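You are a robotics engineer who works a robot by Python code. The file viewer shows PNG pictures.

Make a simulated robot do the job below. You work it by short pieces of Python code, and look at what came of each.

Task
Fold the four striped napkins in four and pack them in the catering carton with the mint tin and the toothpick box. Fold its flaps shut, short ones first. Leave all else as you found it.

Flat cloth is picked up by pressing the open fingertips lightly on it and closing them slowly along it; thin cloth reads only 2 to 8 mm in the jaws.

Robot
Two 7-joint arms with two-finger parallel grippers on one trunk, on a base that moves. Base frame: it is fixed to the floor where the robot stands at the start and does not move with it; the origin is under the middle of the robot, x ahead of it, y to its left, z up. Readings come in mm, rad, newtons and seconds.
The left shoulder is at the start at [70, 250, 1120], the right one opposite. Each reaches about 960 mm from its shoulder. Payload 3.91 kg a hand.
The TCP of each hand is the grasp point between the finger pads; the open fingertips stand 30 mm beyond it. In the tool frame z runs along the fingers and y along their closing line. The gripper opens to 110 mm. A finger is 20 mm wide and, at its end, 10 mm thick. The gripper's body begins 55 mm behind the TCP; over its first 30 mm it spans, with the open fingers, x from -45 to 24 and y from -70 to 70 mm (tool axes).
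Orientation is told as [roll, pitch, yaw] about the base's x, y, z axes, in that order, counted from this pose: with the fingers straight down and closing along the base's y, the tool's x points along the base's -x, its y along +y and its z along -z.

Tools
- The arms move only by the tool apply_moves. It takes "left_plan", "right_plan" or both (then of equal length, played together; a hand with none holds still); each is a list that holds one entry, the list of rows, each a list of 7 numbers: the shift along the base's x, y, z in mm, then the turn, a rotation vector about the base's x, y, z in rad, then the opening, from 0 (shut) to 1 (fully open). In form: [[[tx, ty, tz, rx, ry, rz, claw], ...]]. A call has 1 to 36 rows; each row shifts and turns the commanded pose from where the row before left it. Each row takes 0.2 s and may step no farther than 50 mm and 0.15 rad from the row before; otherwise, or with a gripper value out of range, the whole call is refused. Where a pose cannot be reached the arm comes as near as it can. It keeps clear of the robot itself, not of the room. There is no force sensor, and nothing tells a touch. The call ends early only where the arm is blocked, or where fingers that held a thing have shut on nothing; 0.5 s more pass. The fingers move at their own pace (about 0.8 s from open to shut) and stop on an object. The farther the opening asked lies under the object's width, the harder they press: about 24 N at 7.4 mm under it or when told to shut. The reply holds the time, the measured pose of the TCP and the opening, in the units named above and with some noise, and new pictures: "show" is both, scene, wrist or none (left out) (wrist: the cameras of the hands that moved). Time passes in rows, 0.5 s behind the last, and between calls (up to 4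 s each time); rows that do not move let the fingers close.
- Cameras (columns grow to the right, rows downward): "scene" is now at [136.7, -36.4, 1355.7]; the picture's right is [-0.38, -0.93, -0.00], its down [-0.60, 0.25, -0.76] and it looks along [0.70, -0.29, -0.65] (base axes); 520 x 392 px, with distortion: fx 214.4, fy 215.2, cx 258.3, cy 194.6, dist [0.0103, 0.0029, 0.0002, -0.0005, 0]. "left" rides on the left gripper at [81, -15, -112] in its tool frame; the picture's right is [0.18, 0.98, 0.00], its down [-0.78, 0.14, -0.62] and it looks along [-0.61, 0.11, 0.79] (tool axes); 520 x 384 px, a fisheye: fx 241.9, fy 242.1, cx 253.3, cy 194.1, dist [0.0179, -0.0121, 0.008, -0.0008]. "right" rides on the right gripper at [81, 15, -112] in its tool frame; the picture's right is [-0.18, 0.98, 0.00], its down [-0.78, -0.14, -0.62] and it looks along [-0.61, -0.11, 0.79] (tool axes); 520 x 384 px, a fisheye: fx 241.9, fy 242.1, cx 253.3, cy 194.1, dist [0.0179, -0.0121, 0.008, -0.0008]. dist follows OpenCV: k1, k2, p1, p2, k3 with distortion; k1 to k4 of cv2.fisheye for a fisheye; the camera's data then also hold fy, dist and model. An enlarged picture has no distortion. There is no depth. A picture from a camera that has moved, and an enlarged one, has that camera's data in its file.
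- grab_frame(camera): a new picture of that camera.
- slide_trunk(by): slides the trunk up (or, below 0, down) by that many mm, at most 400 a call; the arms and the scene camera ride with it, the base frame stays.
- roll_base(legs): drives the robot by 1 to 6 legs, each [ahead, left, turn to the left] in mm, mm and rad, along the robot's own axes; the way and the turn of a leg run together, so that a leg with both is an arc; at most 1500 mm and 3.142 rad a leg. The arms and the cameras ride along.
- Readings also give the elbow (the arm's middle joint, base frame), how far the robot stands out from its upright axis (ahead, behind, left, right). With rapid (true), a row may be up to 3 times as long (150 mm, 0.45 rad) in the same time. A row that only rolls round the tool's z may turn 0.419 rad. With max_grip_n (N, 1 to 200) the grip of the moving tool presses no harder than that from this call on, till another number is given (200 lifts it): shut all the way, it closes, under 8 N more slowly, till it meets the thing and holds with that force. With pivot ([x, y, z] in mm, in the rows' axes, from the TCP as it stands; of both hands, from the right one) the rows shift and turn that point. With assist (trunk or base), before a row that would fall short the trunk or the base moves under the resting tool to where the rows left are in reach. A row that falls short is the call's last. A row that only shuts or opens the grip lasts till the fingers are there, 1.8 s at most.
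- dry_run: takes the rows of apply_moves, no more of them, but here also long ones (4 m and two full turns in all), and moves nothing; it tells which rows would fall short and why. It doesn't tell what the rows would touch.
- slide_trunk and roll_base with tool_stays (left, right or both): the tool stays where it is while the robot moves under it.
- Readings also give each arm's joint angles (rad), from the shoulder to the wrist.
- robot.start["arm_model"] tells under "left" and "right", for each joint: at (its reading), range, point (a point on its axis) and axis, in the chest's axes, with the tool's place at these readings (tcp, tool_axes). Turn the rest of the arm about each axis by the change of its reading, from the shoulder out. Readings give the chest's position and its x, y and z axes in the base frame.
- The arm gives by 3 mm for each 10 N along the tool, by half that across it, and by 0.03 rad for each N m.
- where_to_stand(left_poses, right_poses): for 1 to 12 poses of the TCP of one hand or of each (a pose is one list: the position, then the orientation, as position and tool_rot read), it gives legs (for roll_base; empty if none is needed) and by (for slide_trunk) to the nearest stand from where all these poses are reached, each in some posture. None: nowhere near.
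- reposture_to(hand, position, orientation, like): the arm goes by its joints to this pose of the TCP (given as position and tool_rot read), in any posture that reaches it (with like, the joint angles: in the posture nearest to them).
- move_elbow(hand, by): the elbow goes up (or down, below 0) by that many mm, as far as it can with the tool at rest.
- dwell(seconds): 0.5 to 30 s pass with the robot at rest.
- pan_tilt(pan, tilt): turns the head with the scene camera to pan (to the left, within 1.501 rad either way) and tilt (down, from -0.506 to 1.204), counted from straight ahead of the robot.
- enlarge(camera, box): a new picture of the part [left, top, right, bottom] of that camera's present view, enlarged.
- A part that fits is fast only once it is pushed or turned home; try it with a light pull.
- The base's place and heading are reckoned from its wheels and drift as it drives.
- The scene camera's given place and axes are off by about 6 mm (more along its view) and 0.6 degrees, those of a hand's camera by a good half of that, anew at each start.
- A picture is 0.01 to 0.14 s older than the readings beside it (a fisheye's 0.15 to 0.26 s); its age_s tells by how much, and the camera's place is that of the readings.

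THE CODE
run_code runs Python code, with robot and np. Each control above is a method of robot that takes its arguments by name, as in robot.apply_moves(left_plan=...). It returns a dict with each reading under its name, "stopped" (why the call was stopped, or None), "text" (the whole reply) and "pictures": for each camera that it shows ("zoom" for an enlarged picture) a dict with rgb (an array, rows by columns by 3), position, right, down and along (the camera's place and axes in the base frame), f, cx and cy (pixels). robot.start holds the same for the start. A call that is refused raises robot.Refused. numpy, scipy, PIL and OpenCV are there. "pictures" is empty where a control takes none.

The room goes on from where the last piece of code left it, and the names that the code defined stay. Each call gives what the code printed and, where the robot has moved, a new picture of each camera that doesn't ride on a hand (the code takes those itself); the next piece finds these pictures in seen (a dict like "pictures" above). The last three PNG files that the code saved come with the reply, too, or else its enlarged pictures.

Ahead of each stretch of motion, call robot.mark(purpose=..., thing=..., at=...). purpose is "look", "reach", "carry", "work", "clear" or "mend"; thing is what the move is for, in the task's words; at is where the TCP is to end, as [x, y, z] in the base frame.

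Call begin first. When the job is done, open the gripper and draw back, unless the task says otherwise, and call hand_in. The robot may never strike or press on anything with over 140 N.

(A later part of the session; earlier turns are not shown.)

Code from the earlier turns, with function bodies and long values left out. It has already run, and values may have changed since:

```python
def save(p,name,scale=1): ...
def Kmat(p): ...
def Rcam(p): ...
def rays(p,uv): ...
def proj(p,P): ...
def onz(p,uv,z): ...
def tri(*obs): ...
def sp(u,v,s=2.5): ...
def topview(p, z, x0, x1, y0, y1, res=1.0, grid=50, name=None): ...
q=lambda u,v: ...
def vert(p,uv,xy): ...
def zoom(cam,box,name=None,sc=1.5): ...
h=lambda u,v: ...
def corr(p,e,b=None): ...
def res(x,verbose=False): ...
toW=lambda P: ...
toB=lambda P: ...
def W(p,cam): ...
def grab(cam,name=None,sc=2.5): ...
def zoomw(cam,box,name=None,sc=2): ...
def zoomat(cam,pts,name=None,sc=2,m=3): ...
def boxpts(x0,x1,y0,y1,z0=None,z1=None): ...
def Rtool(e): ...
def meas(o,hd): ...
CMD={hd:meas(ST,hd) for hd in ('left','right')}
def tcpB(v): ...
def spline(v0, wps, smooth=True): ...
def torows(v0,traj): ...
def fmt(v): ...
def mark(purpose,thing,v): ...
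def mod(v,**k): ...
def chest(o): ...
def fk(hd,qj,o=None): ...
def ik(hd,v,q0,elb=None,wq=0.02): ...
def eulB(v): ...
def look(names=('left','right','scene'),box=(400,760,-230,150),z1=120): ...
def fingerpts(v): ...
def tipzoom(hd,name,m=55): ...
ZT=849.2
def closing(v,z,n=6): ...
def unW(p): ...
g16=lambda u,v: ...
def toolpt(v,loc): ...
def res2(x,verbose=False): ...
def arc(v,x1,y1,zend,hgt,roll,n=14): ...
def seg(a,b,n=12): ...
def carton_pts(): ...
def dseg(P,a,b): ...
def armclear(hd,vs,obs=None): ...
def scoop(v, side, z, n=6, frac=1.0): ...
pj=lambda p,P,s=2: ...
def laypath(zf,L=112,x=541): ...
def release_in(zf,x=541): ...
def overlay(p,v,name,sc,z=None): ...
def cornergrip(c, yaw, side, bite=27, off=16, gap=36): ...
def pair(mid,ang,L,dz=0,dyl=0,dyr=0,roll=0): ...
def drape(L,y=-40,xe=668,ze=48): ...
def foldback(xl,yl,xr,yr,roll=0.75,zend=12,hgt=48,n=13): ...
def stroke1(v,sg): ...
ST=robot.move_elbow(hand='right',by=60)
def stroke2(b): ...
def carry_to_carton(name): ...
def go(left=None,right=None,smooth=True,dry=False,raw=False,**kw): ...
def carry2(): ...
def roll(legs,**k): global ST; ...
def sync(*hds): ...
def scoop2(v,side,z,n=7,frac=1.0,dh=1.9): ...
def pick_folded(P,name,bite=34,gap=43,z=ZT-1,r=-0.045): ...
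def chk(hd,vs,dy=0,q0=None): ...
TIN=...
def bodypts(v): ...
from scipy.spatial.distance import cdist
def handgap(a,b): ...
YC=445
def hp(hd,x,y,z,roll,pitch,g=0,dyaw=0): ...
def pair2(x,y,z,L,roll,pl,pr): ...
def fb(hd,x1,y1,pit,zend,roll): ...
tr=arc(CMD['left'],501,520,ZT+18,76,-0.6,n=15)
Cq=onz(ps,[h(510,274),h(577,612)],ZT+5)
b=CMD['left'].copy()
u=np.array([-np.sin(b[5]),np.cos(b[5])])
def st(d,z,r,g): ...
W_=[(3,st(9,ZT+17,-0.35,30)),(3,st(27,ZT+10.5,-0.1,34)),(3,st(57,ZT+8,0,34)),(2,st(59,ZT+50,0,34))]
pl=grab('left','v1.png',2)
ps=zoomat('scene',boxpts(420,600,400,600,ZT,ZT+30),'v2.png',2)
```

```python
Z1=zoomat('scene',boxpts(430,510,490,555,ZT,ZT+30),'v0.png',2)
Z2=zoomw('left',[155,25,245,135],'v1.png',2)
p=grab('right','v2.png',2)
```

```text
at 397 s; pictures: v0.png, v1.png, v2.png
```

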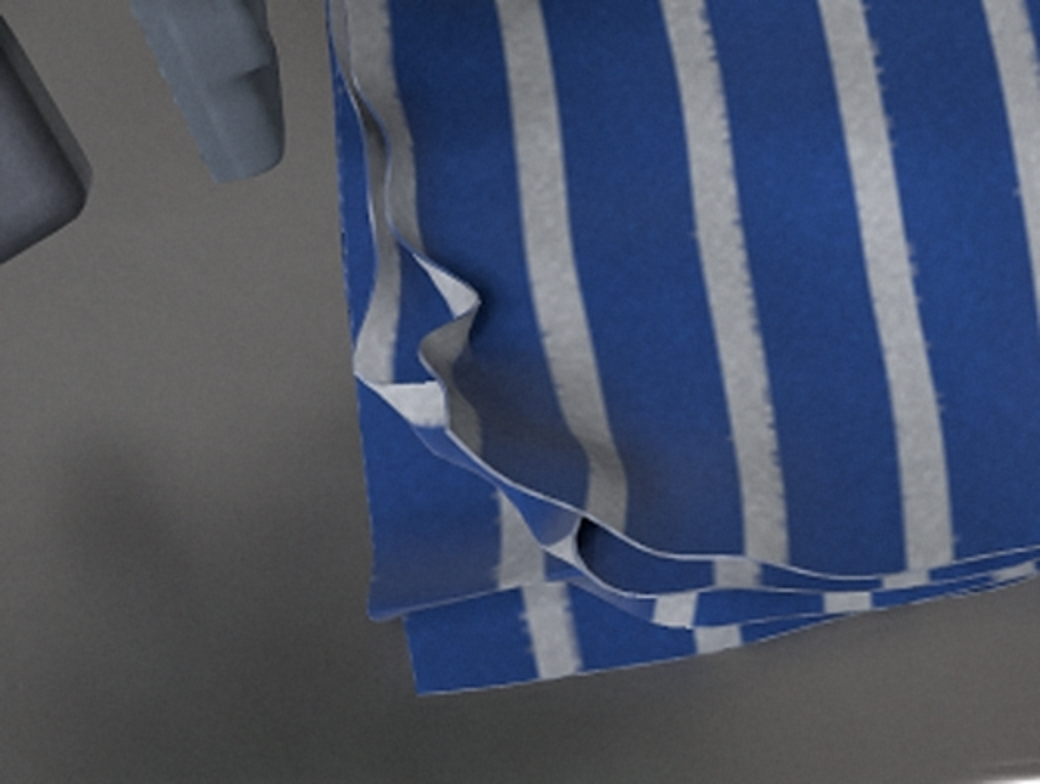

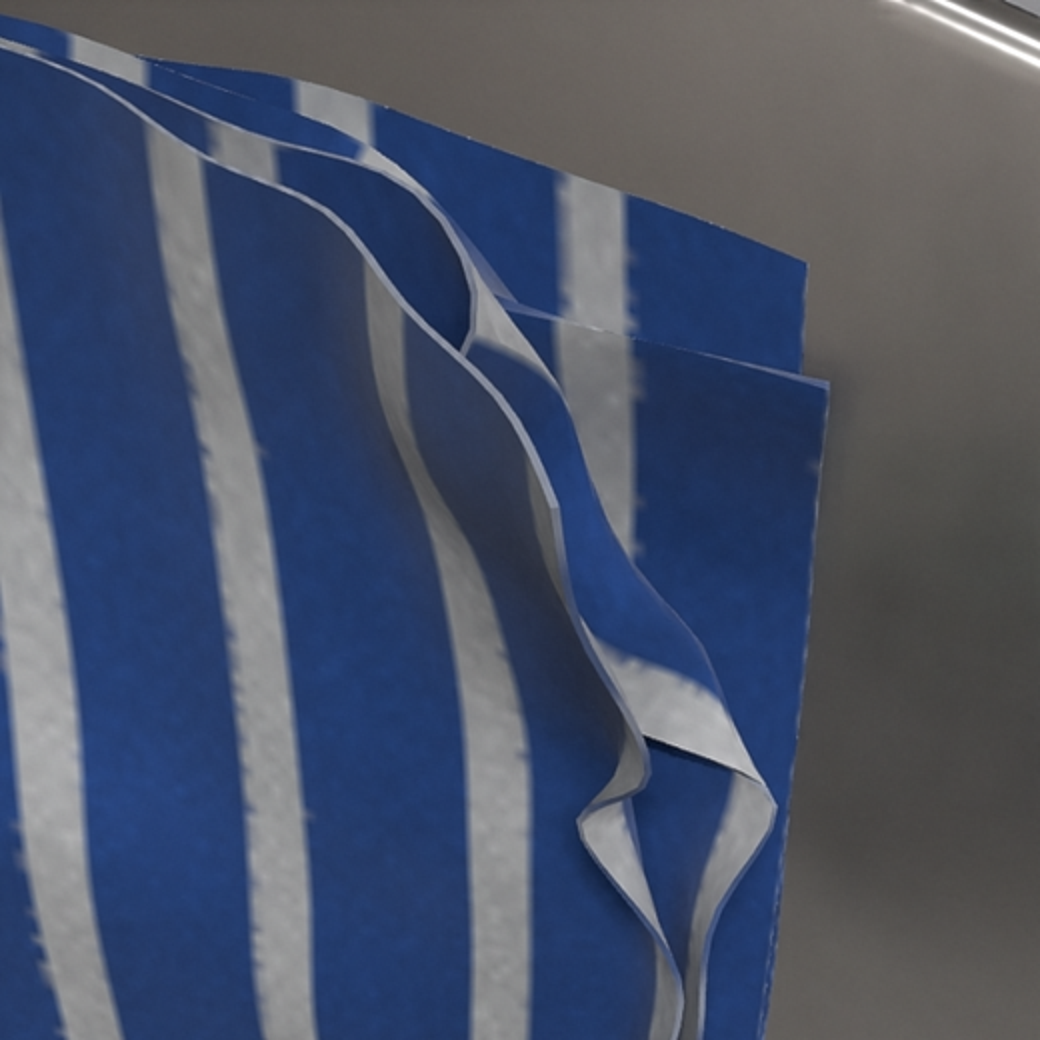

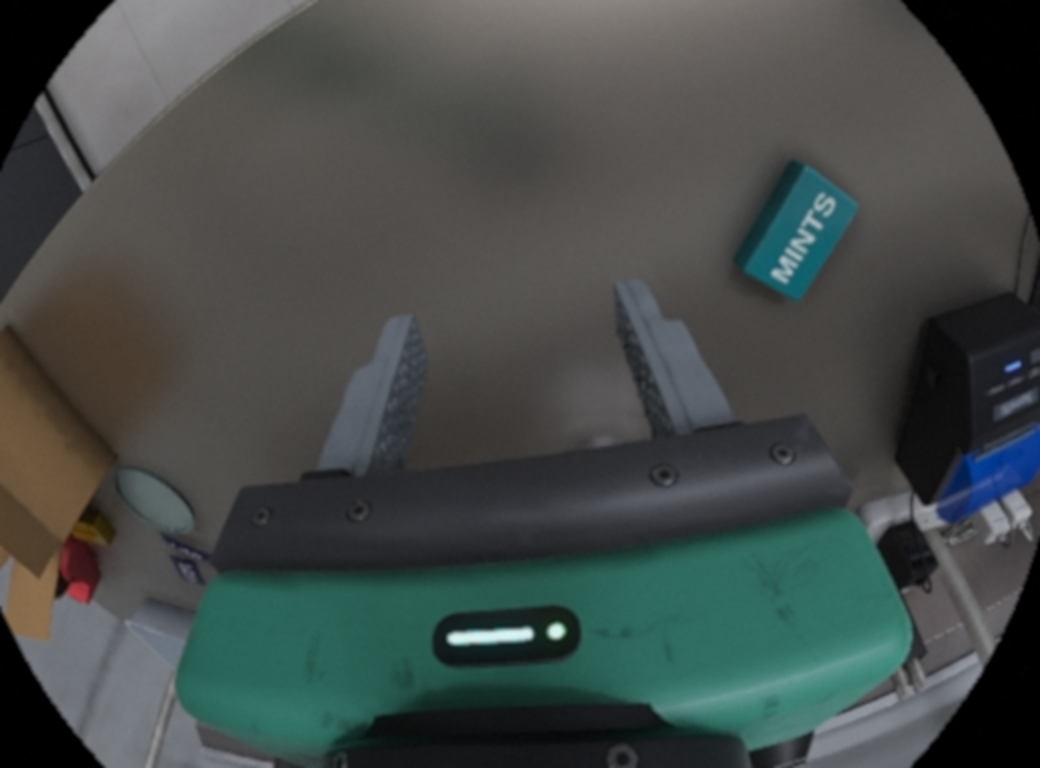

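```python
for k,(a,b) in dict(T=((447,431),(555,508)),s2=((608,528),(383,283)),k1=((478,302),(580,822)),k2=((420,357),(648,775)),k3=((356,372),(775,805)),c2=((371,618),(829,384)),c1=((417,694),(806,263)),s3=((767,560),(177,140)),t3=((443,383),(645,737)),u3=((580,520),(462,352))).items():
    print(k,tri((Z1,h(*a)),(Z2,h(*b))))
```

```text
T (array([445.5, 526.4, 899.8]), [0.3, 0.3])
s2 (array([438.4, 507.1, 879.9]), [0.4, 0.4])
k1 (array([478. , 528.6, 872.3]), [0.0, 0.0])
k2 (array([468.7, 535.1, 877.3]), [1.0, 1.0])
k3 (array([471.4, 546.7, 867.1]), [0.2, 0.2])
c2 (array([434.7, 542.1, 865.7]), [0.5, 0.5])
c1 (array([427.5, 537. , 855.3]), [0.6, 0.6])
s3 (array([436.2, 486.5, 868.8]), [0.1, 0.1])
t3 (array([468. , 533.2, 869.4]), [0.9, 0.9])
u3 (array([442.1, 512.2, 874.4]), [0.0, 0.0])
at 397 s; pictures: none, as the robot has not moved
```

```python
gT=np.array([449.5,522.5,881,0,0,0.75,36])
mark('mend','blue napkin',gT)
go(left=[(3,[470,548,922,0,0,0.45,36]),(2,mod(gT,z=915)),(3,gT)])
tipzoom('left','v0.png',70)
ps=zoomat('scene',boxpts(420,600,400,600,ZT,ZT+30),'v1.png',2)
```

```text
left cmd [449.5 522.5 881.0 | 0.000 0.000 0.750 | 36.0] meas [448.7 520.8 880.8 | -0.003 0.000 0.743 | 35.5]
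at 400 s; pictures: scene, v0.png, v1.png
```

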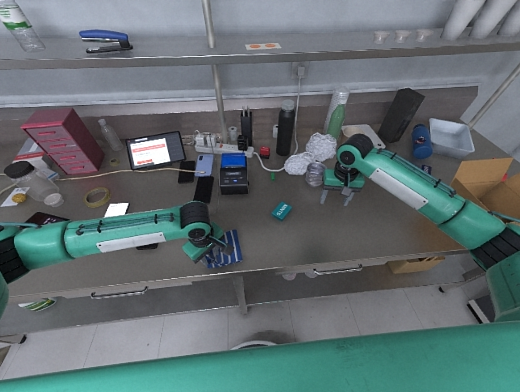

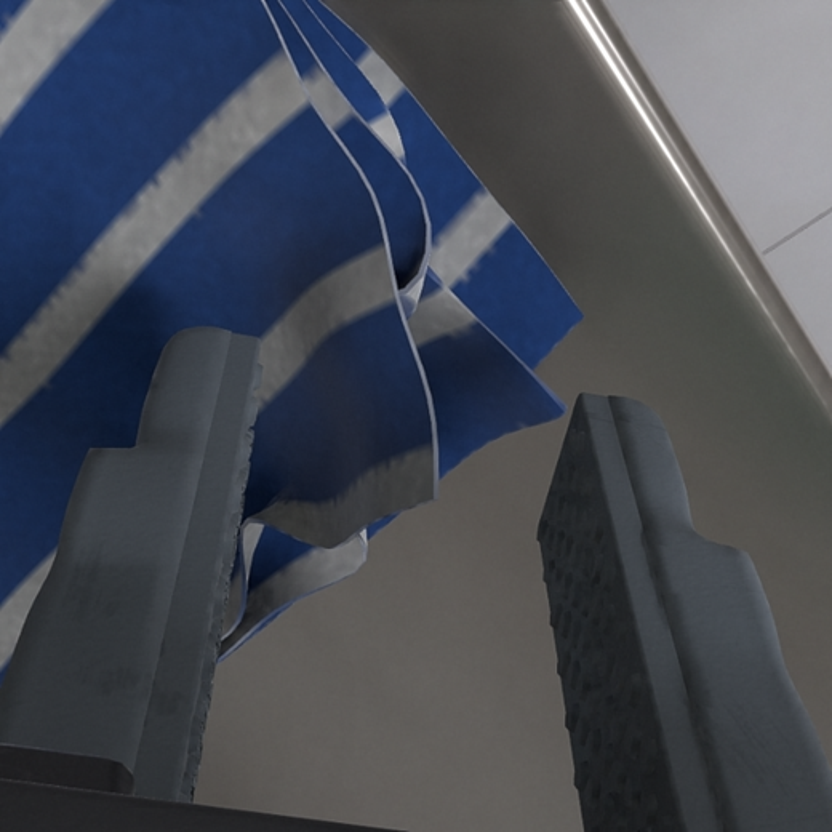

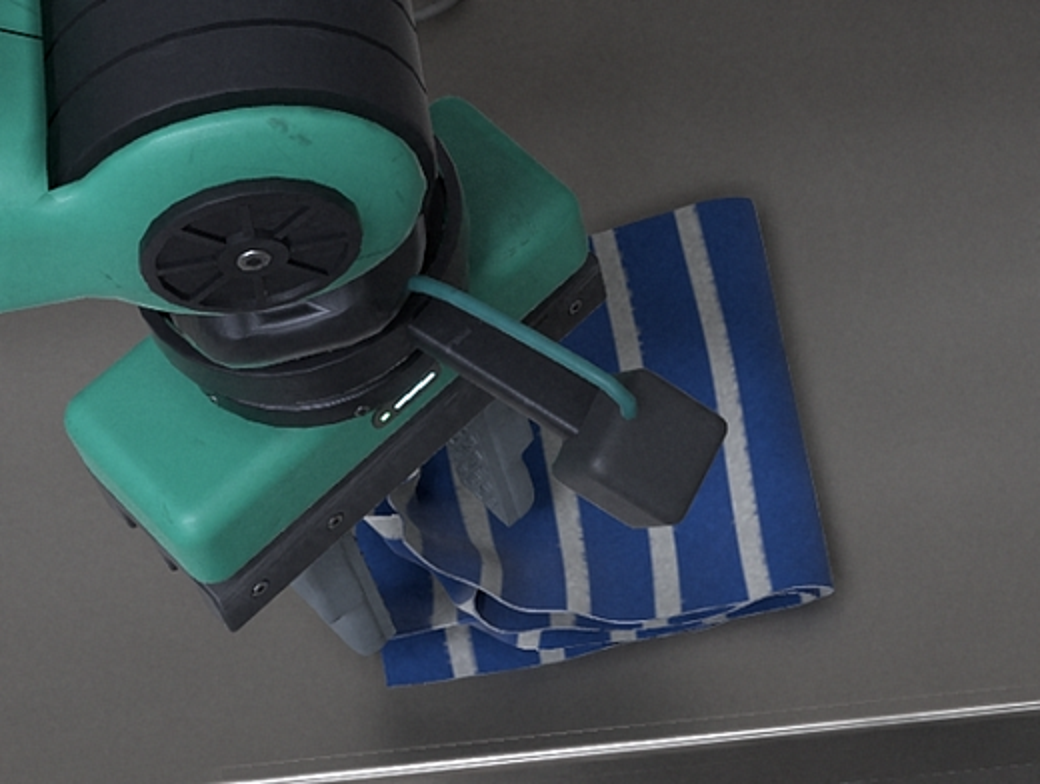

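```python
go(left=[(3,mod(gT,z=879,g=0)),(1,mod(gT,z=879,g=0))])
go(left=[(4,[466,507,909,0,0,0.7,0])])
tipzoom('left','v0.png',90)
ps=zoomat('scene',boxpts(420,540,470,570,ZT,ZT+50),'v1.png',2)
```

```text
left cmd [449.5 522.5 879.0 | 0.000 0.000 0.750 | 0.0] meas [448.7 520.4 879.2 | 0.000 0.000 0.753 | 1.7]
left cmd [466.0 507.0 909.0 | 0.000 0.000 0.700 | 0.0] meas [465.5 505.9 909.4 | -0.005 0.002 0.703 | 1.7]
at 403 s; pictures: scene, v0.png, v1.png
```

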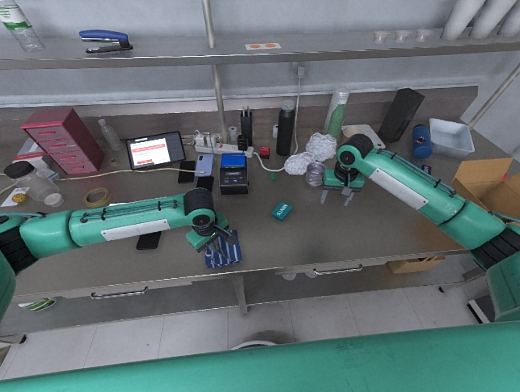

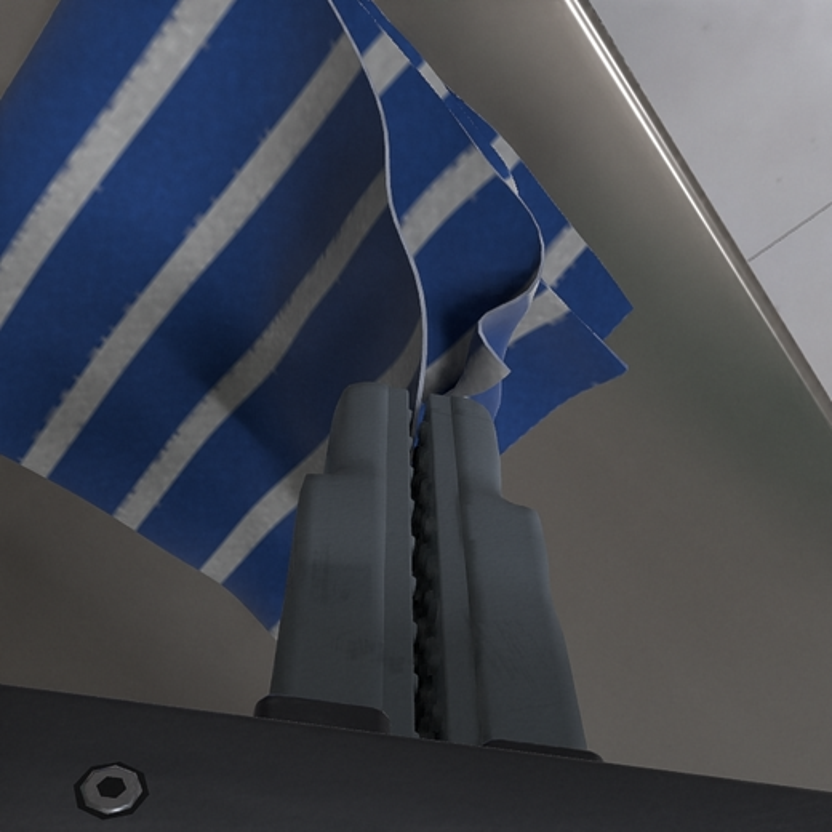

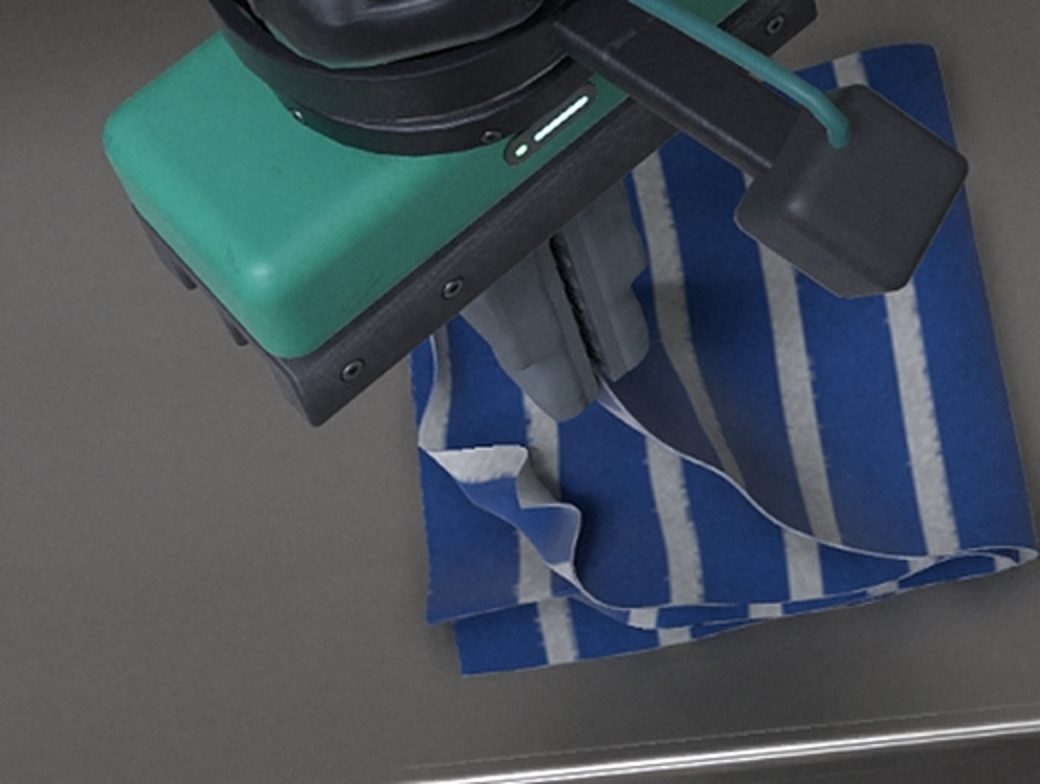

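```python
t=tipzoom('left','v0.png',50)
t9=tipzoom('left',None,90)
print(tri((ps,h(520,504)),(t9,g16(510,372))), tri((ps,h(580,512)),(t9,g16(478,320))), tri((ps,h(600,604)),(t9,g16(541,245))), tri((ps,h(427,624)),(t9,g16(627,372))), tri((ps,h(462,673)),(t9,g16(633,308))))
Z1=zoomat('scene',boxpts(430,490,495,555,ZT,ZT+25),'v1.png',2)
Z3=zoomat('right',boxpts(430,490,495,555,ZT,ZT+25),'v2.png',2) if False else None
```

```text
(array([455.5, 525. , 866. ]), [1.0, 1.0]) (array([454.7, 513.5, 862.1]), [0.9, 0.9]) (array([436.5, 509.6, 859. ]), [0.3, 0.3]) (array([437.9, 545.4, 854. ]), [0.1, 0.1]) (array([430.6, 539.1, 844.2]), [0.9, 0.9])
at 403 s; pictures: v0.png, v1.png
```

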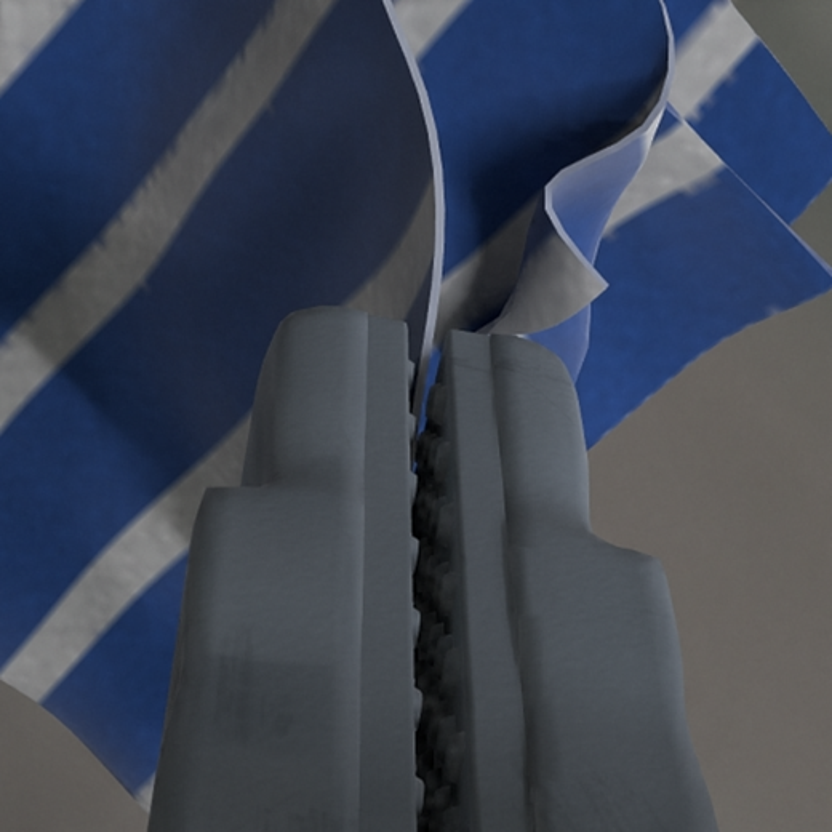

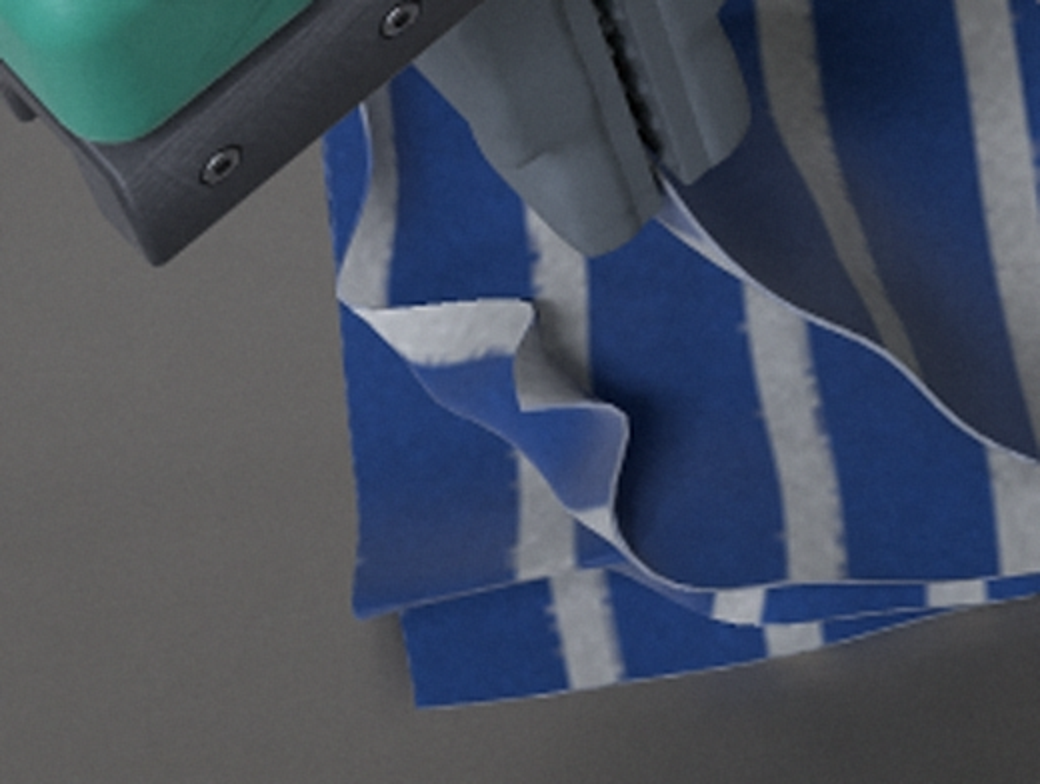

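```python
go(left=[(3,[471,501,880,0,0,0.7,0]),(2,[468,505,ZT+13,0,0,0.7,0]),(3,[455,519,ZT+10,0,0,0.72,0]),(4,[440,534,ZT+8,-0.1,0,0.75,0])])
tipzoom('left','v0.png',80)
ps=zoomat('scene',boxpts(420,540,470,570,ZT,ZT+50),'v1.png',2)
```

```text
left cmd [440.0 534.0 857.2 | -0.100 0.000 0.750 | 0.0] meas [439.8 532.6 859.2 | -0.110 0.000 0.751 | 1.7]
at 406 s; pictures: scene, v0.png, v1.png
```

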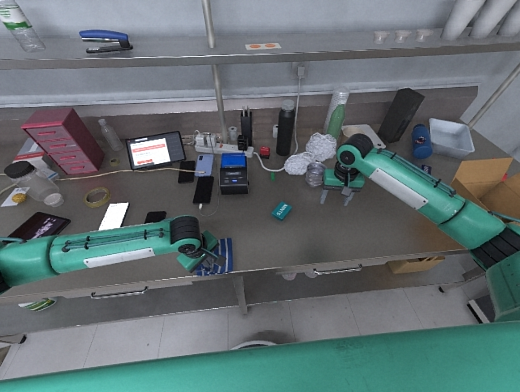

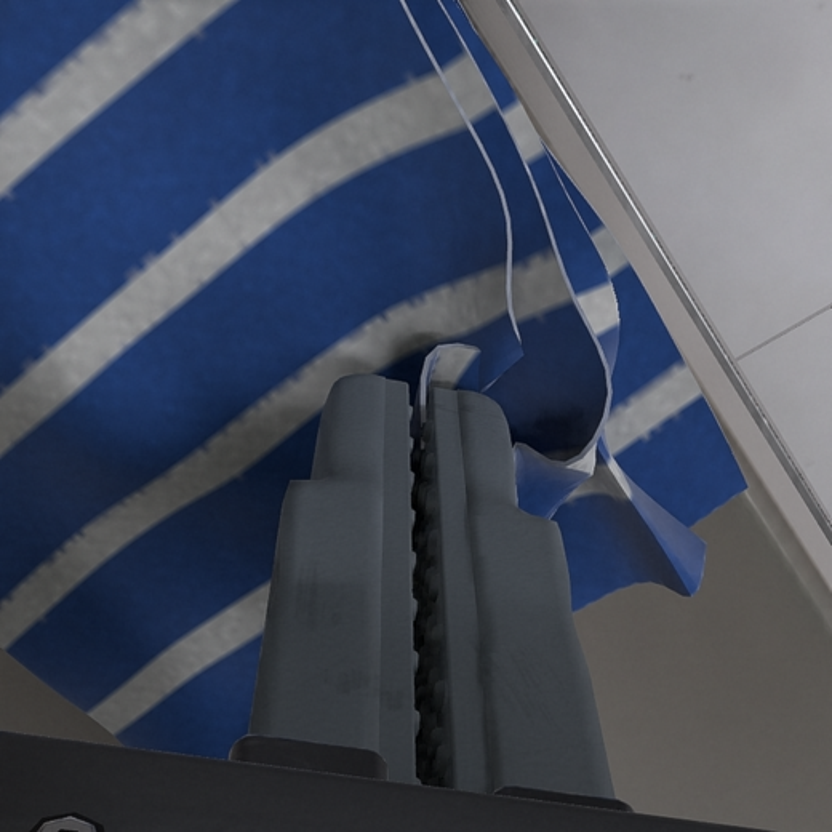

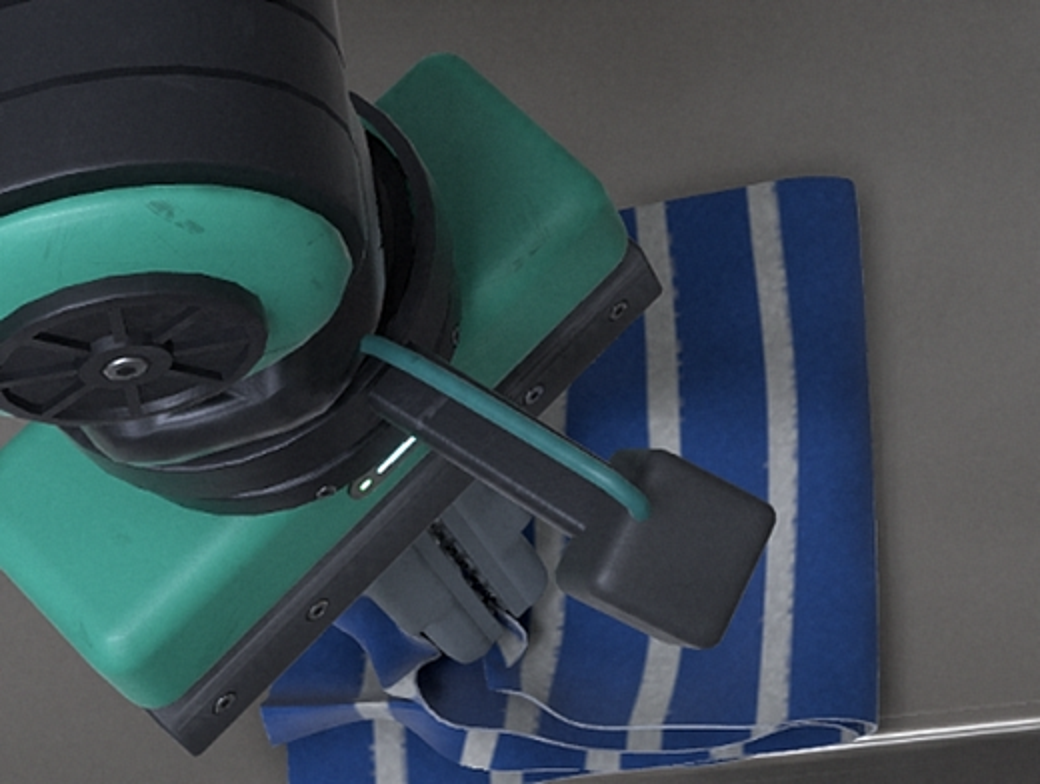

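```python
Q=onz(ps,[h(855,180),h(878,725),h(262,708)],ZT+5); print(Q)
pin=np.array([Q[0,0]-22,Q[0,1]+18,ZT+4,0.5,0,0.7,0]); print(fmt(pin))
print(handgap(CMD['left'],pin),handgap(CMD['left'],mod(pin,dz=40)),bodypts(pin)[:,2].min()-ZT)
WP=[(5,[545,300,945,0.2,0,0.3,30]),(4,mod(pin,dy=-22,dx=6,z=ZT+45)),(3,mod(pin,z=ZT+13))]
A=spline(CMD['right'],WP,True); print([float(handgap(CMD['left'],a)) for a in A])
go(right=WP,dry=True)
```

```text
[[531.  458.  854.2]
 [408.5 455.  854.2]
 [423.4 577.2 854.2]]
[509.0 476.0 853.2 | 0.500 0.000 0.700 | 0.0]
5.9 8.7 42.1581768267622
[290.4, 255.3, 214.3, 173.6, 138.4, 105.3, 71.0, 42.2, 21.8, 13.1, 8.1, 5.0]
right n 13 max step 43.9 0.133
every row is in reach
at 406 s; pictures: scene
```

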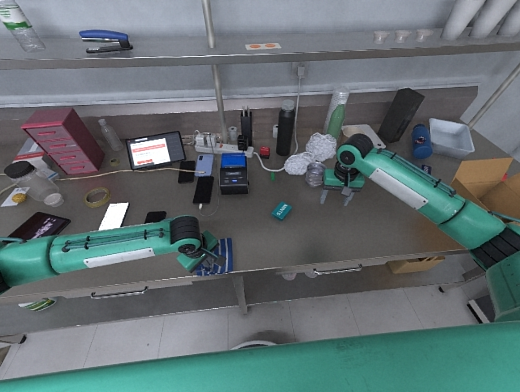

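```python
pin=np.array([515,472,ZT+6,0.68,0,0.7,0]); vL=mod(CMD['left'],r=-0.2,dz=2.5)
print(handgap(CMD['left'],pin),handgap(vL,pin),bodypts(pin)[:,2].min()-ZT)
WP=[(5,[550,300,945,0.3,0,0.3,30]),(4,mod(pin,dy=-30,dx=14,z=ZT+42)),(3,mod(pin,dx=2,dy=-3,z=ZT+16))]
A=spline(CMD['right'],WP,True); print([float(handgap(CMD['left'],a)) for a in A])
chk('right',[w for n,w in WP]+[pin])
B=bodypts(pin); print(cdist(B,TIN['top']).min(), pin[:3]+Rtool(pin[3:6])@[81,15,-142])
print(min(cdist(bodypts(a),TIN['top']).min() for a in A))
```

```text
25.3 34.2 24.305411268425246
[290.9, 257.4, 219.1, 182.1, 151.2, 124.6, 98.7, 76.2, 59.4, 46.3, 34.8, 29.5]
right [550.0 300.0 945.0 | 0.300 0.000 0.300 | 30.0] [0.8, 0.55, -0.94, 1.73, 1.2, -1.62, 0.63] err 0.0 elbow [ 330.  -36. 1085.]
right [529.0 442.0 891.2 | 0.680 0.000 0.700 | 0.0] [0.76, 0.24, -0.95, 1.34, 1.4, -1.58, 0.13] err 0.0 elbow [ 350.   81. 1044.]
right [517.0 469.0 865.2 | 0.680 0.000 0.700 | 0.0] [0.73, 0.19, -0.98, 1.29, 1.36, -1.53, 0.13] err 0.0 elbow [ 345.  101. 1034.]
right [515.0 472.0 855.2 | 0.680 0.000 0.700 | 0.0] [0.72, 0.18, -0.98, 1.28, 1.35, -1.52, 0.11] err 0.0 elbow [ 343.  104. 1031.]
65.54846741915836 [503.1 360.4 975. ]
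62.8382599975058
at 406 s; pictures: none, as the robot has not moved
```

```python
pin[2]=ZT+2.5
mark('mend','blue napkin',pin)
go(right=WP+[(2,pin)])
print(meas(ST,'right')[2]-pin[2])
tipzoom('right','v0.png',80)
ps=zoomat('scene',boxpts(400,560,440,590,ZT,ZT+50),'v1.png',2)
```

```text
right cmd [515.0 472.0 851.7 | 0.680 0.000 0.700 | 0.0] meas [514.9 472.3 857.3 | 0.677 -0.002 0.701 | 0.0]
5.616378889755879
at 409 s; pictures: scene, v0.png, v1.png
```

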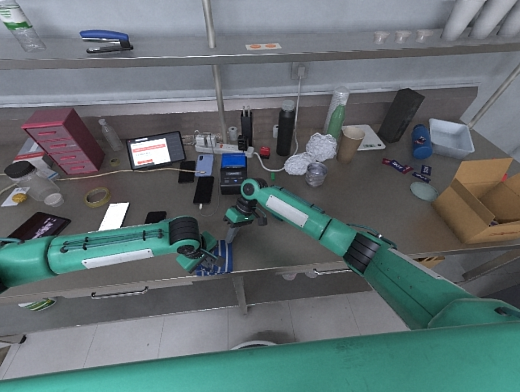

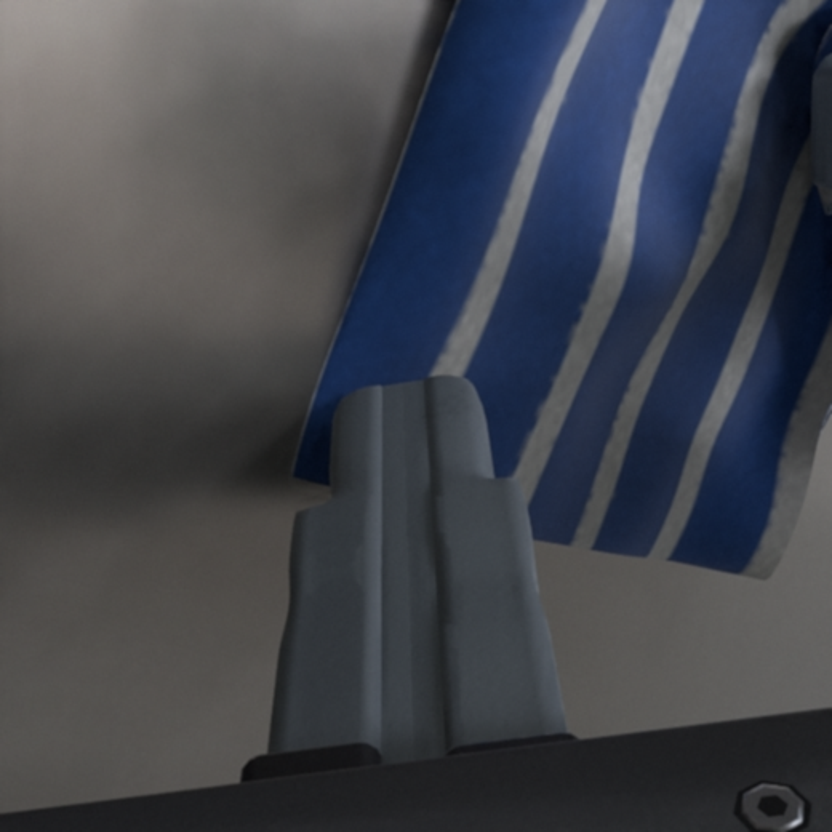

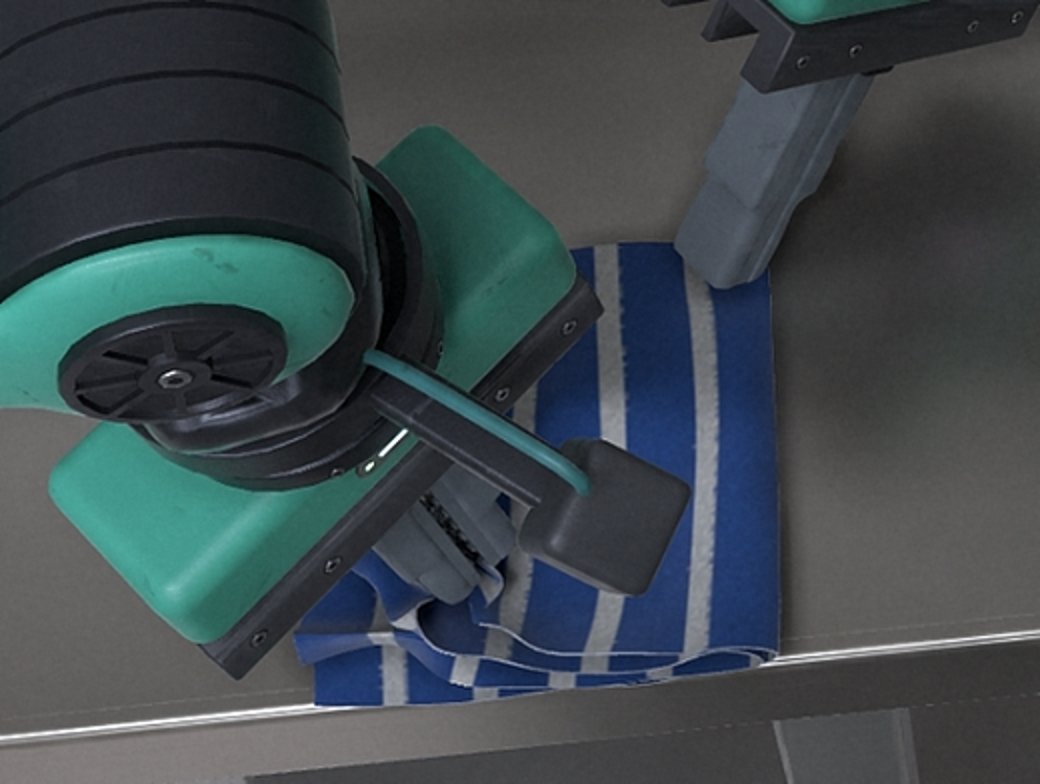

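```python
go(left=[(2,[440,534,ZT+12,-0.1,0,0.75,0]),(3,[432,545,ZT+11,-0.1,0,0.75,0]),(3,[424,556,ZT+9,-0.15,0,0.75,0])])
tipzoom('left','v0.png',80)
ps=zoomat('scene',boxpts(400,560,440,590,ZT,ZT+50),'v1.png',2)
p=grab('right','v2.png',2)
```

```text
left cmd [424.0 556.0 858.2 | -0.150 0.000 0.750 | 0.0] meas [424.0 555.8 859.2 | -0.162 0.002 0.749 | 1.7]
at 411 s; pictures: scene, v0.png, v1.png, v2.png
```

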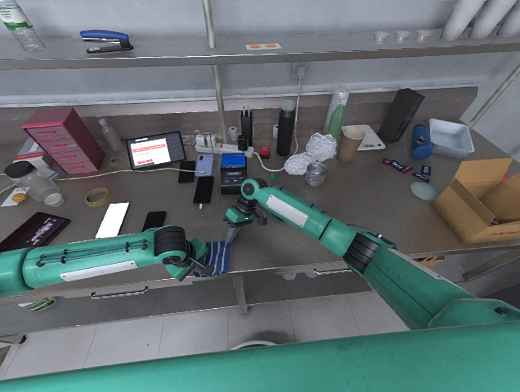

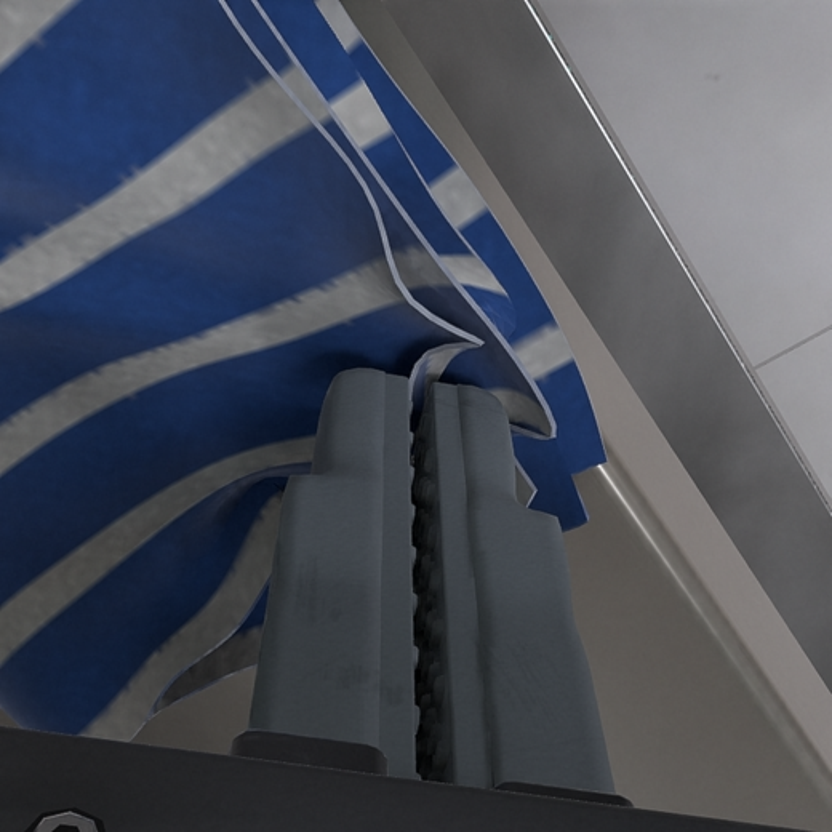

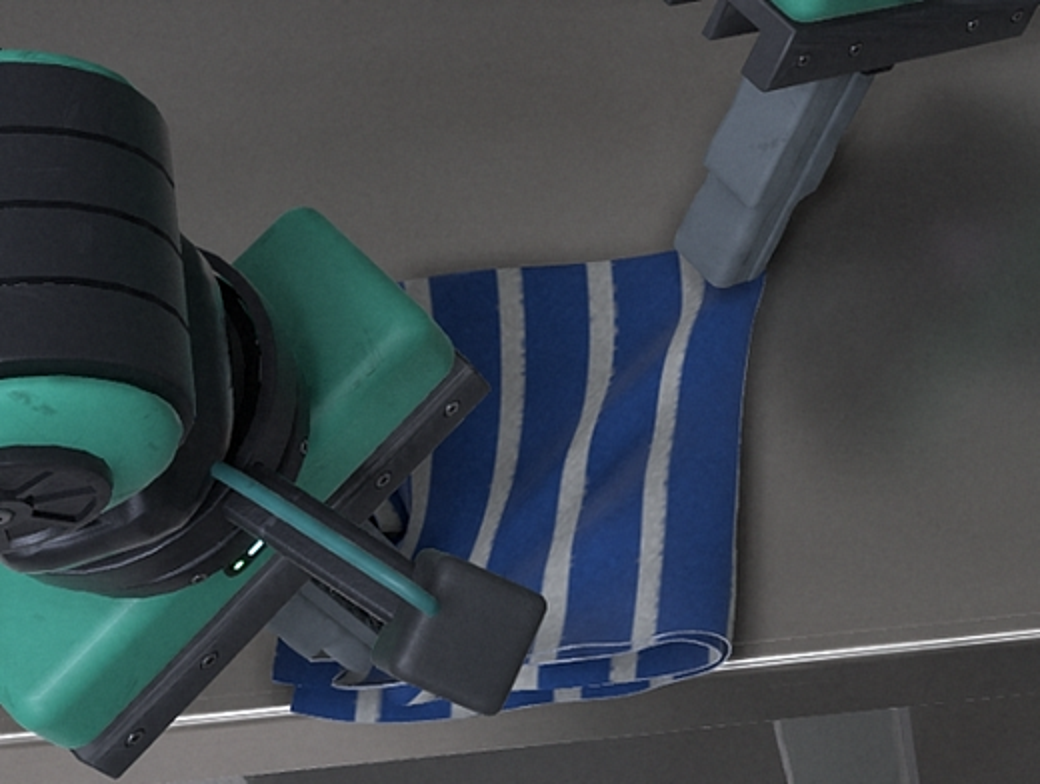

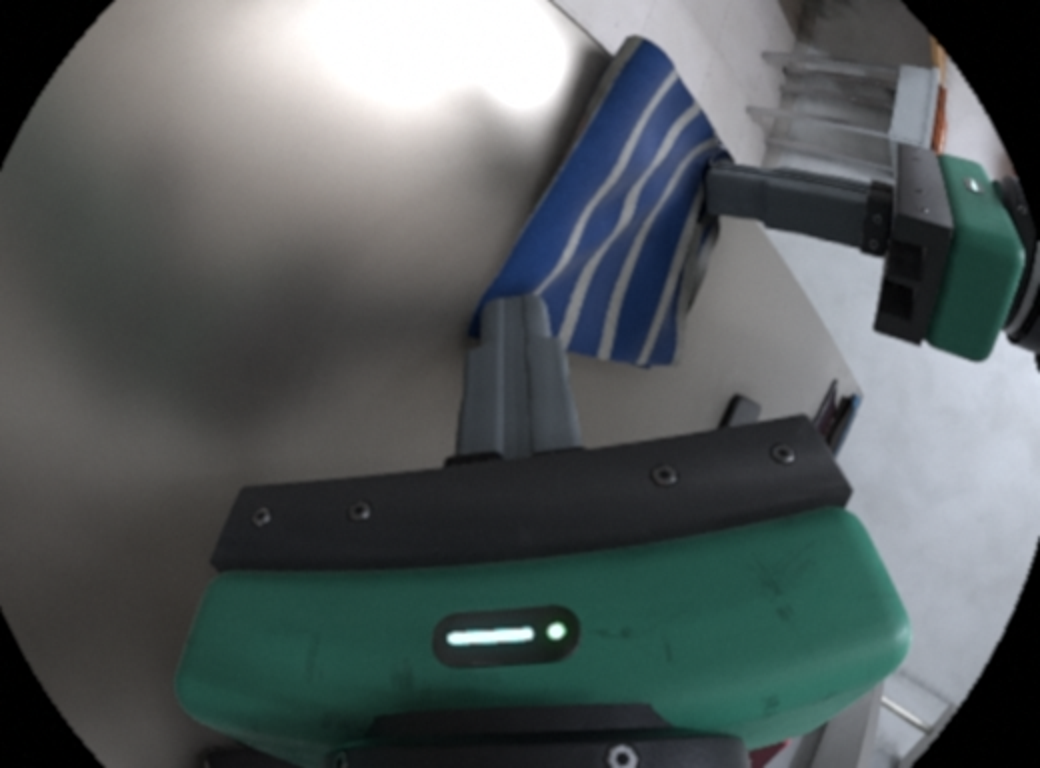

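```python
go(left=[(3,[424,555,ZT+36,-0.3,0,0.75,0])])
tipzoom('left','v0.png',80)
ps=zoomat('scene',boxpts(400,500,500,590,ZT,ZT+40),'v1.png',2)
p=zoomw('right',[300,50,400,160],'v2.png',2)
```

```text
left cmd [424.0 555.0 885.2 | -0.300 0.000 0.750 | 0.0] meas [423.7 553.7 885.7 | -0.305 0.000 0.750 | 1.7]
at 413 s; pictures: scene, v0.png, v1.png, v2.png
```

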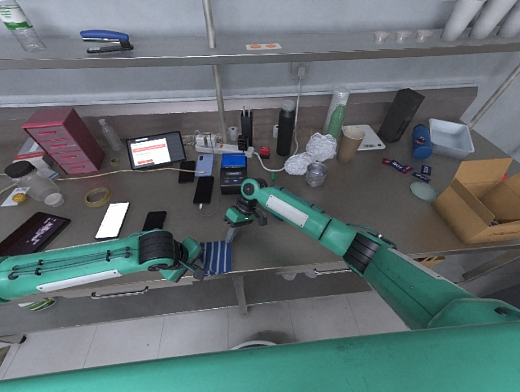

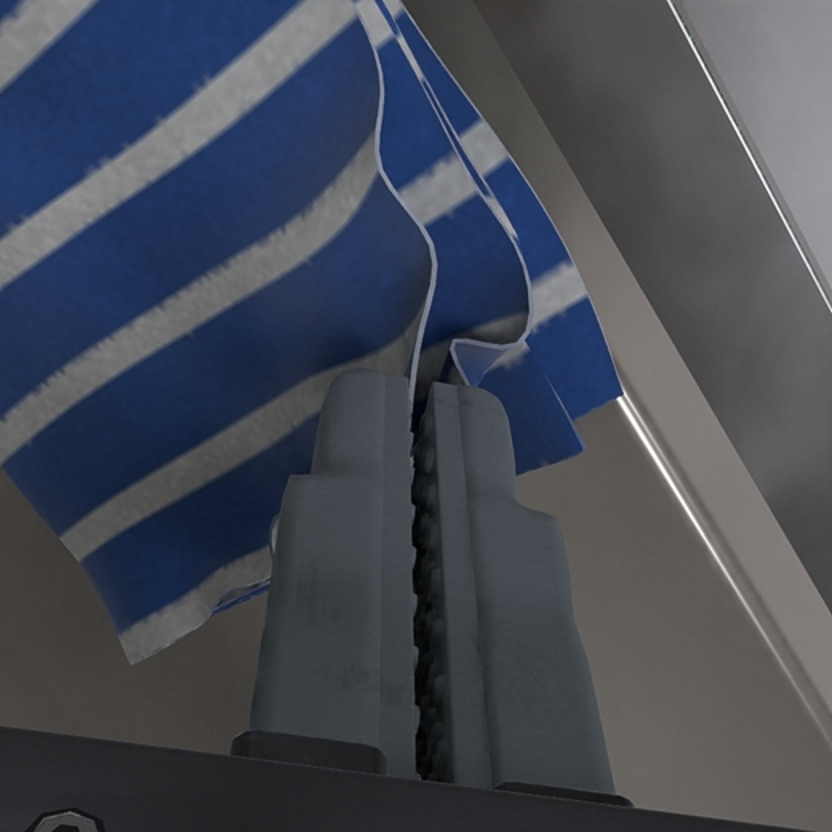

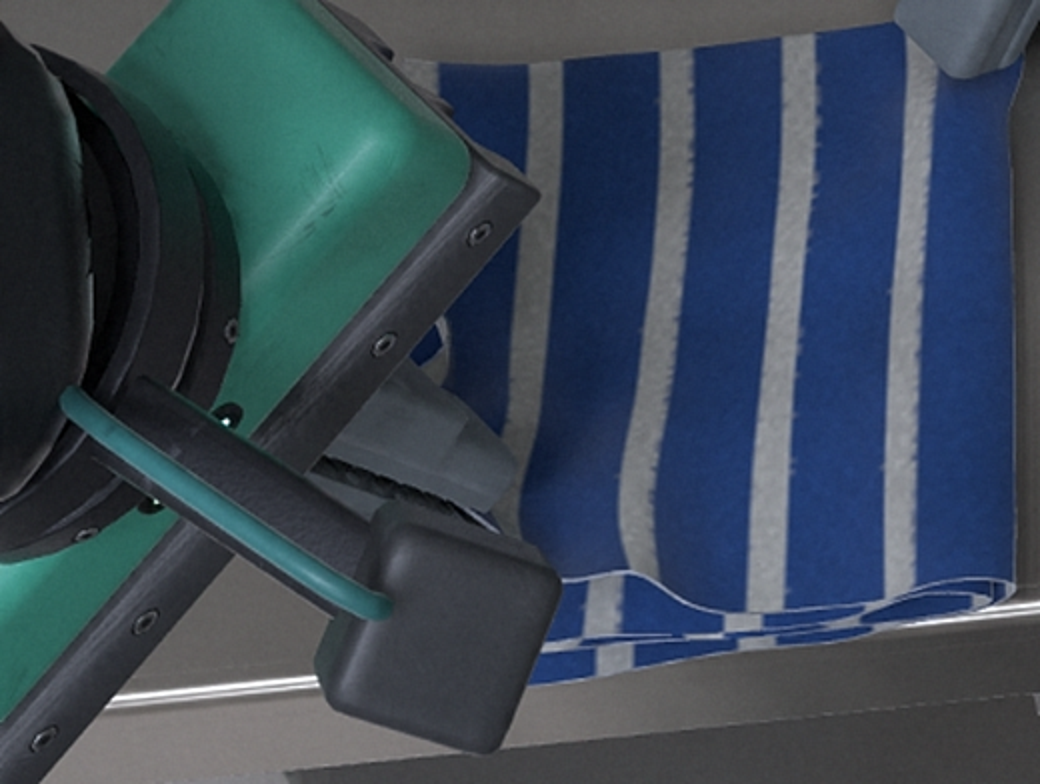

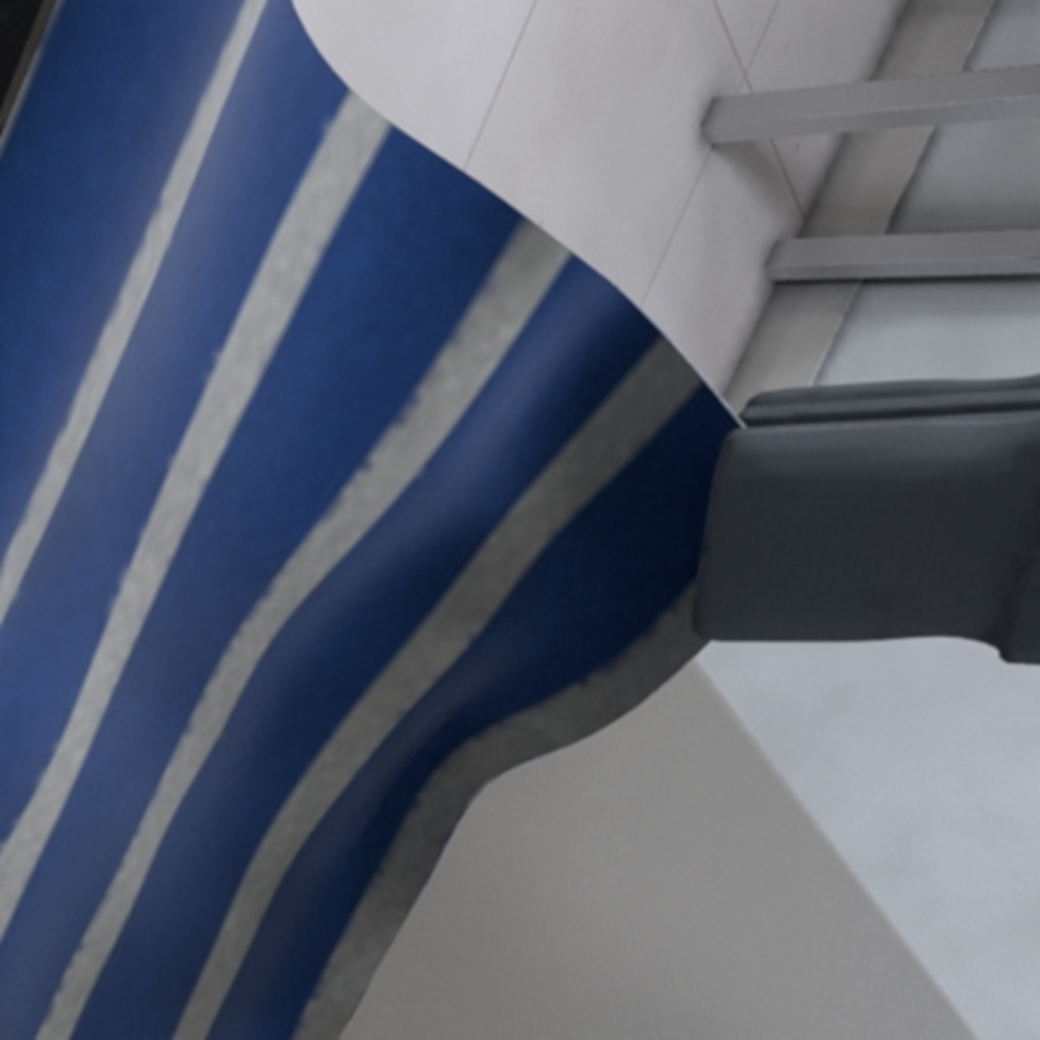

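```python
t=tipzoom('left',None,80)
print(onz(t,[g16(451,342)],868),onz(t,[g16(530,335),g16(584,449)],860),onz(t,[g16(622,395)],851),onz(t,[g16(130,663)],860),onz(t,[g16(435,255)],874))
v=meas(ST,'left'); R=Rtool(v[3:6]); print(fmt(v),R[:,1])
u=np.array([-np.sin(.75),np.cos(.75)])
for nm,P in dict(inner=onz(t,[g16(451,342)],868)[0],base=onz(t,[g16(530,335)],860)[0],c1=onz(t,[g16(622,395)],851)[0],c2=onz(t,[g16(584,449)],860)[0],tips=v).items(): print(nm,((P[:2]-v[:2])@u).round(1),((P[:2]-v[:2])@[u[1],-u[0]]).round(1))
```

```text
[[418.6 547.5 868. ]] [[410.7 554.1 860. ]
 [413.  574.3 860. ]] [[406.3 571.9 851. ]] [[523.6 572.9 860. ]] [[410.8 535.  874. ]]
[423.7 553.7 885.7 | -0.305 0.000 0.750 | 1.7] [-0.7  0.7 -0.3]
inner -1.0 -8.0
base 9.2 -9.3
c1 25.2 -0.4
c2 22.4 6.2
tips 0.0 0.0
at 413 s; pictures: 760_zoom.png
```

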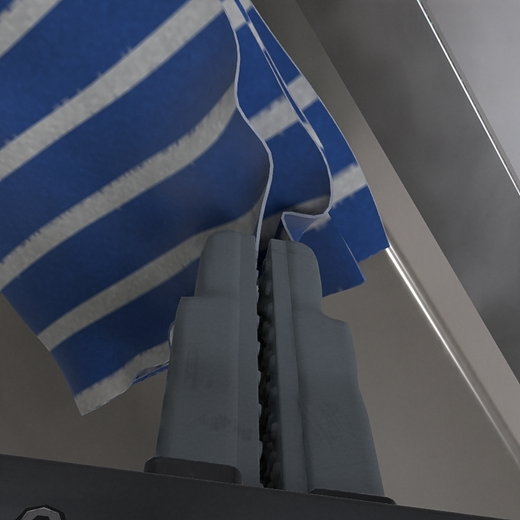

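```python
b=CMD['left'].copy()
def st(d,z,r,g): return mod(b,x=b[0]+u[0]*d,y=b[1]+u[1]*d,z=z,r=r,g=g)
W_=[(3,st(4,ZT+30,-0.15,50)),(3,st(0,ZT+7,0,60)),(4,st(32,ZT+5.5,0,60)),(4,st(60,ZT+4.5,0,60)),(2,st(60,ZT+4,0,60)),(3,st(62,ZT+50,0,60))]
print([float(handgap(w,CMD['right'])) for n,w in W_])
go(left=W_)
pl=grab('left','v0.png',2)
ps=zoomat('scene',boxpts(400,540,450,600,ZT,ZT+30),'v1.png',2)
```

```text
[58.6, 40.5, 72.3, 100.2, 100.2, 103.8]
left cmd [381.7 600.4 899.2 | 0.000 0.000 0.750 | 60.0] meas [381.3 599.7 899.0 | -0.014 0.002 0.752 | 59.7]
at 417 s; pictures: scene, v0.png, v1.png
```

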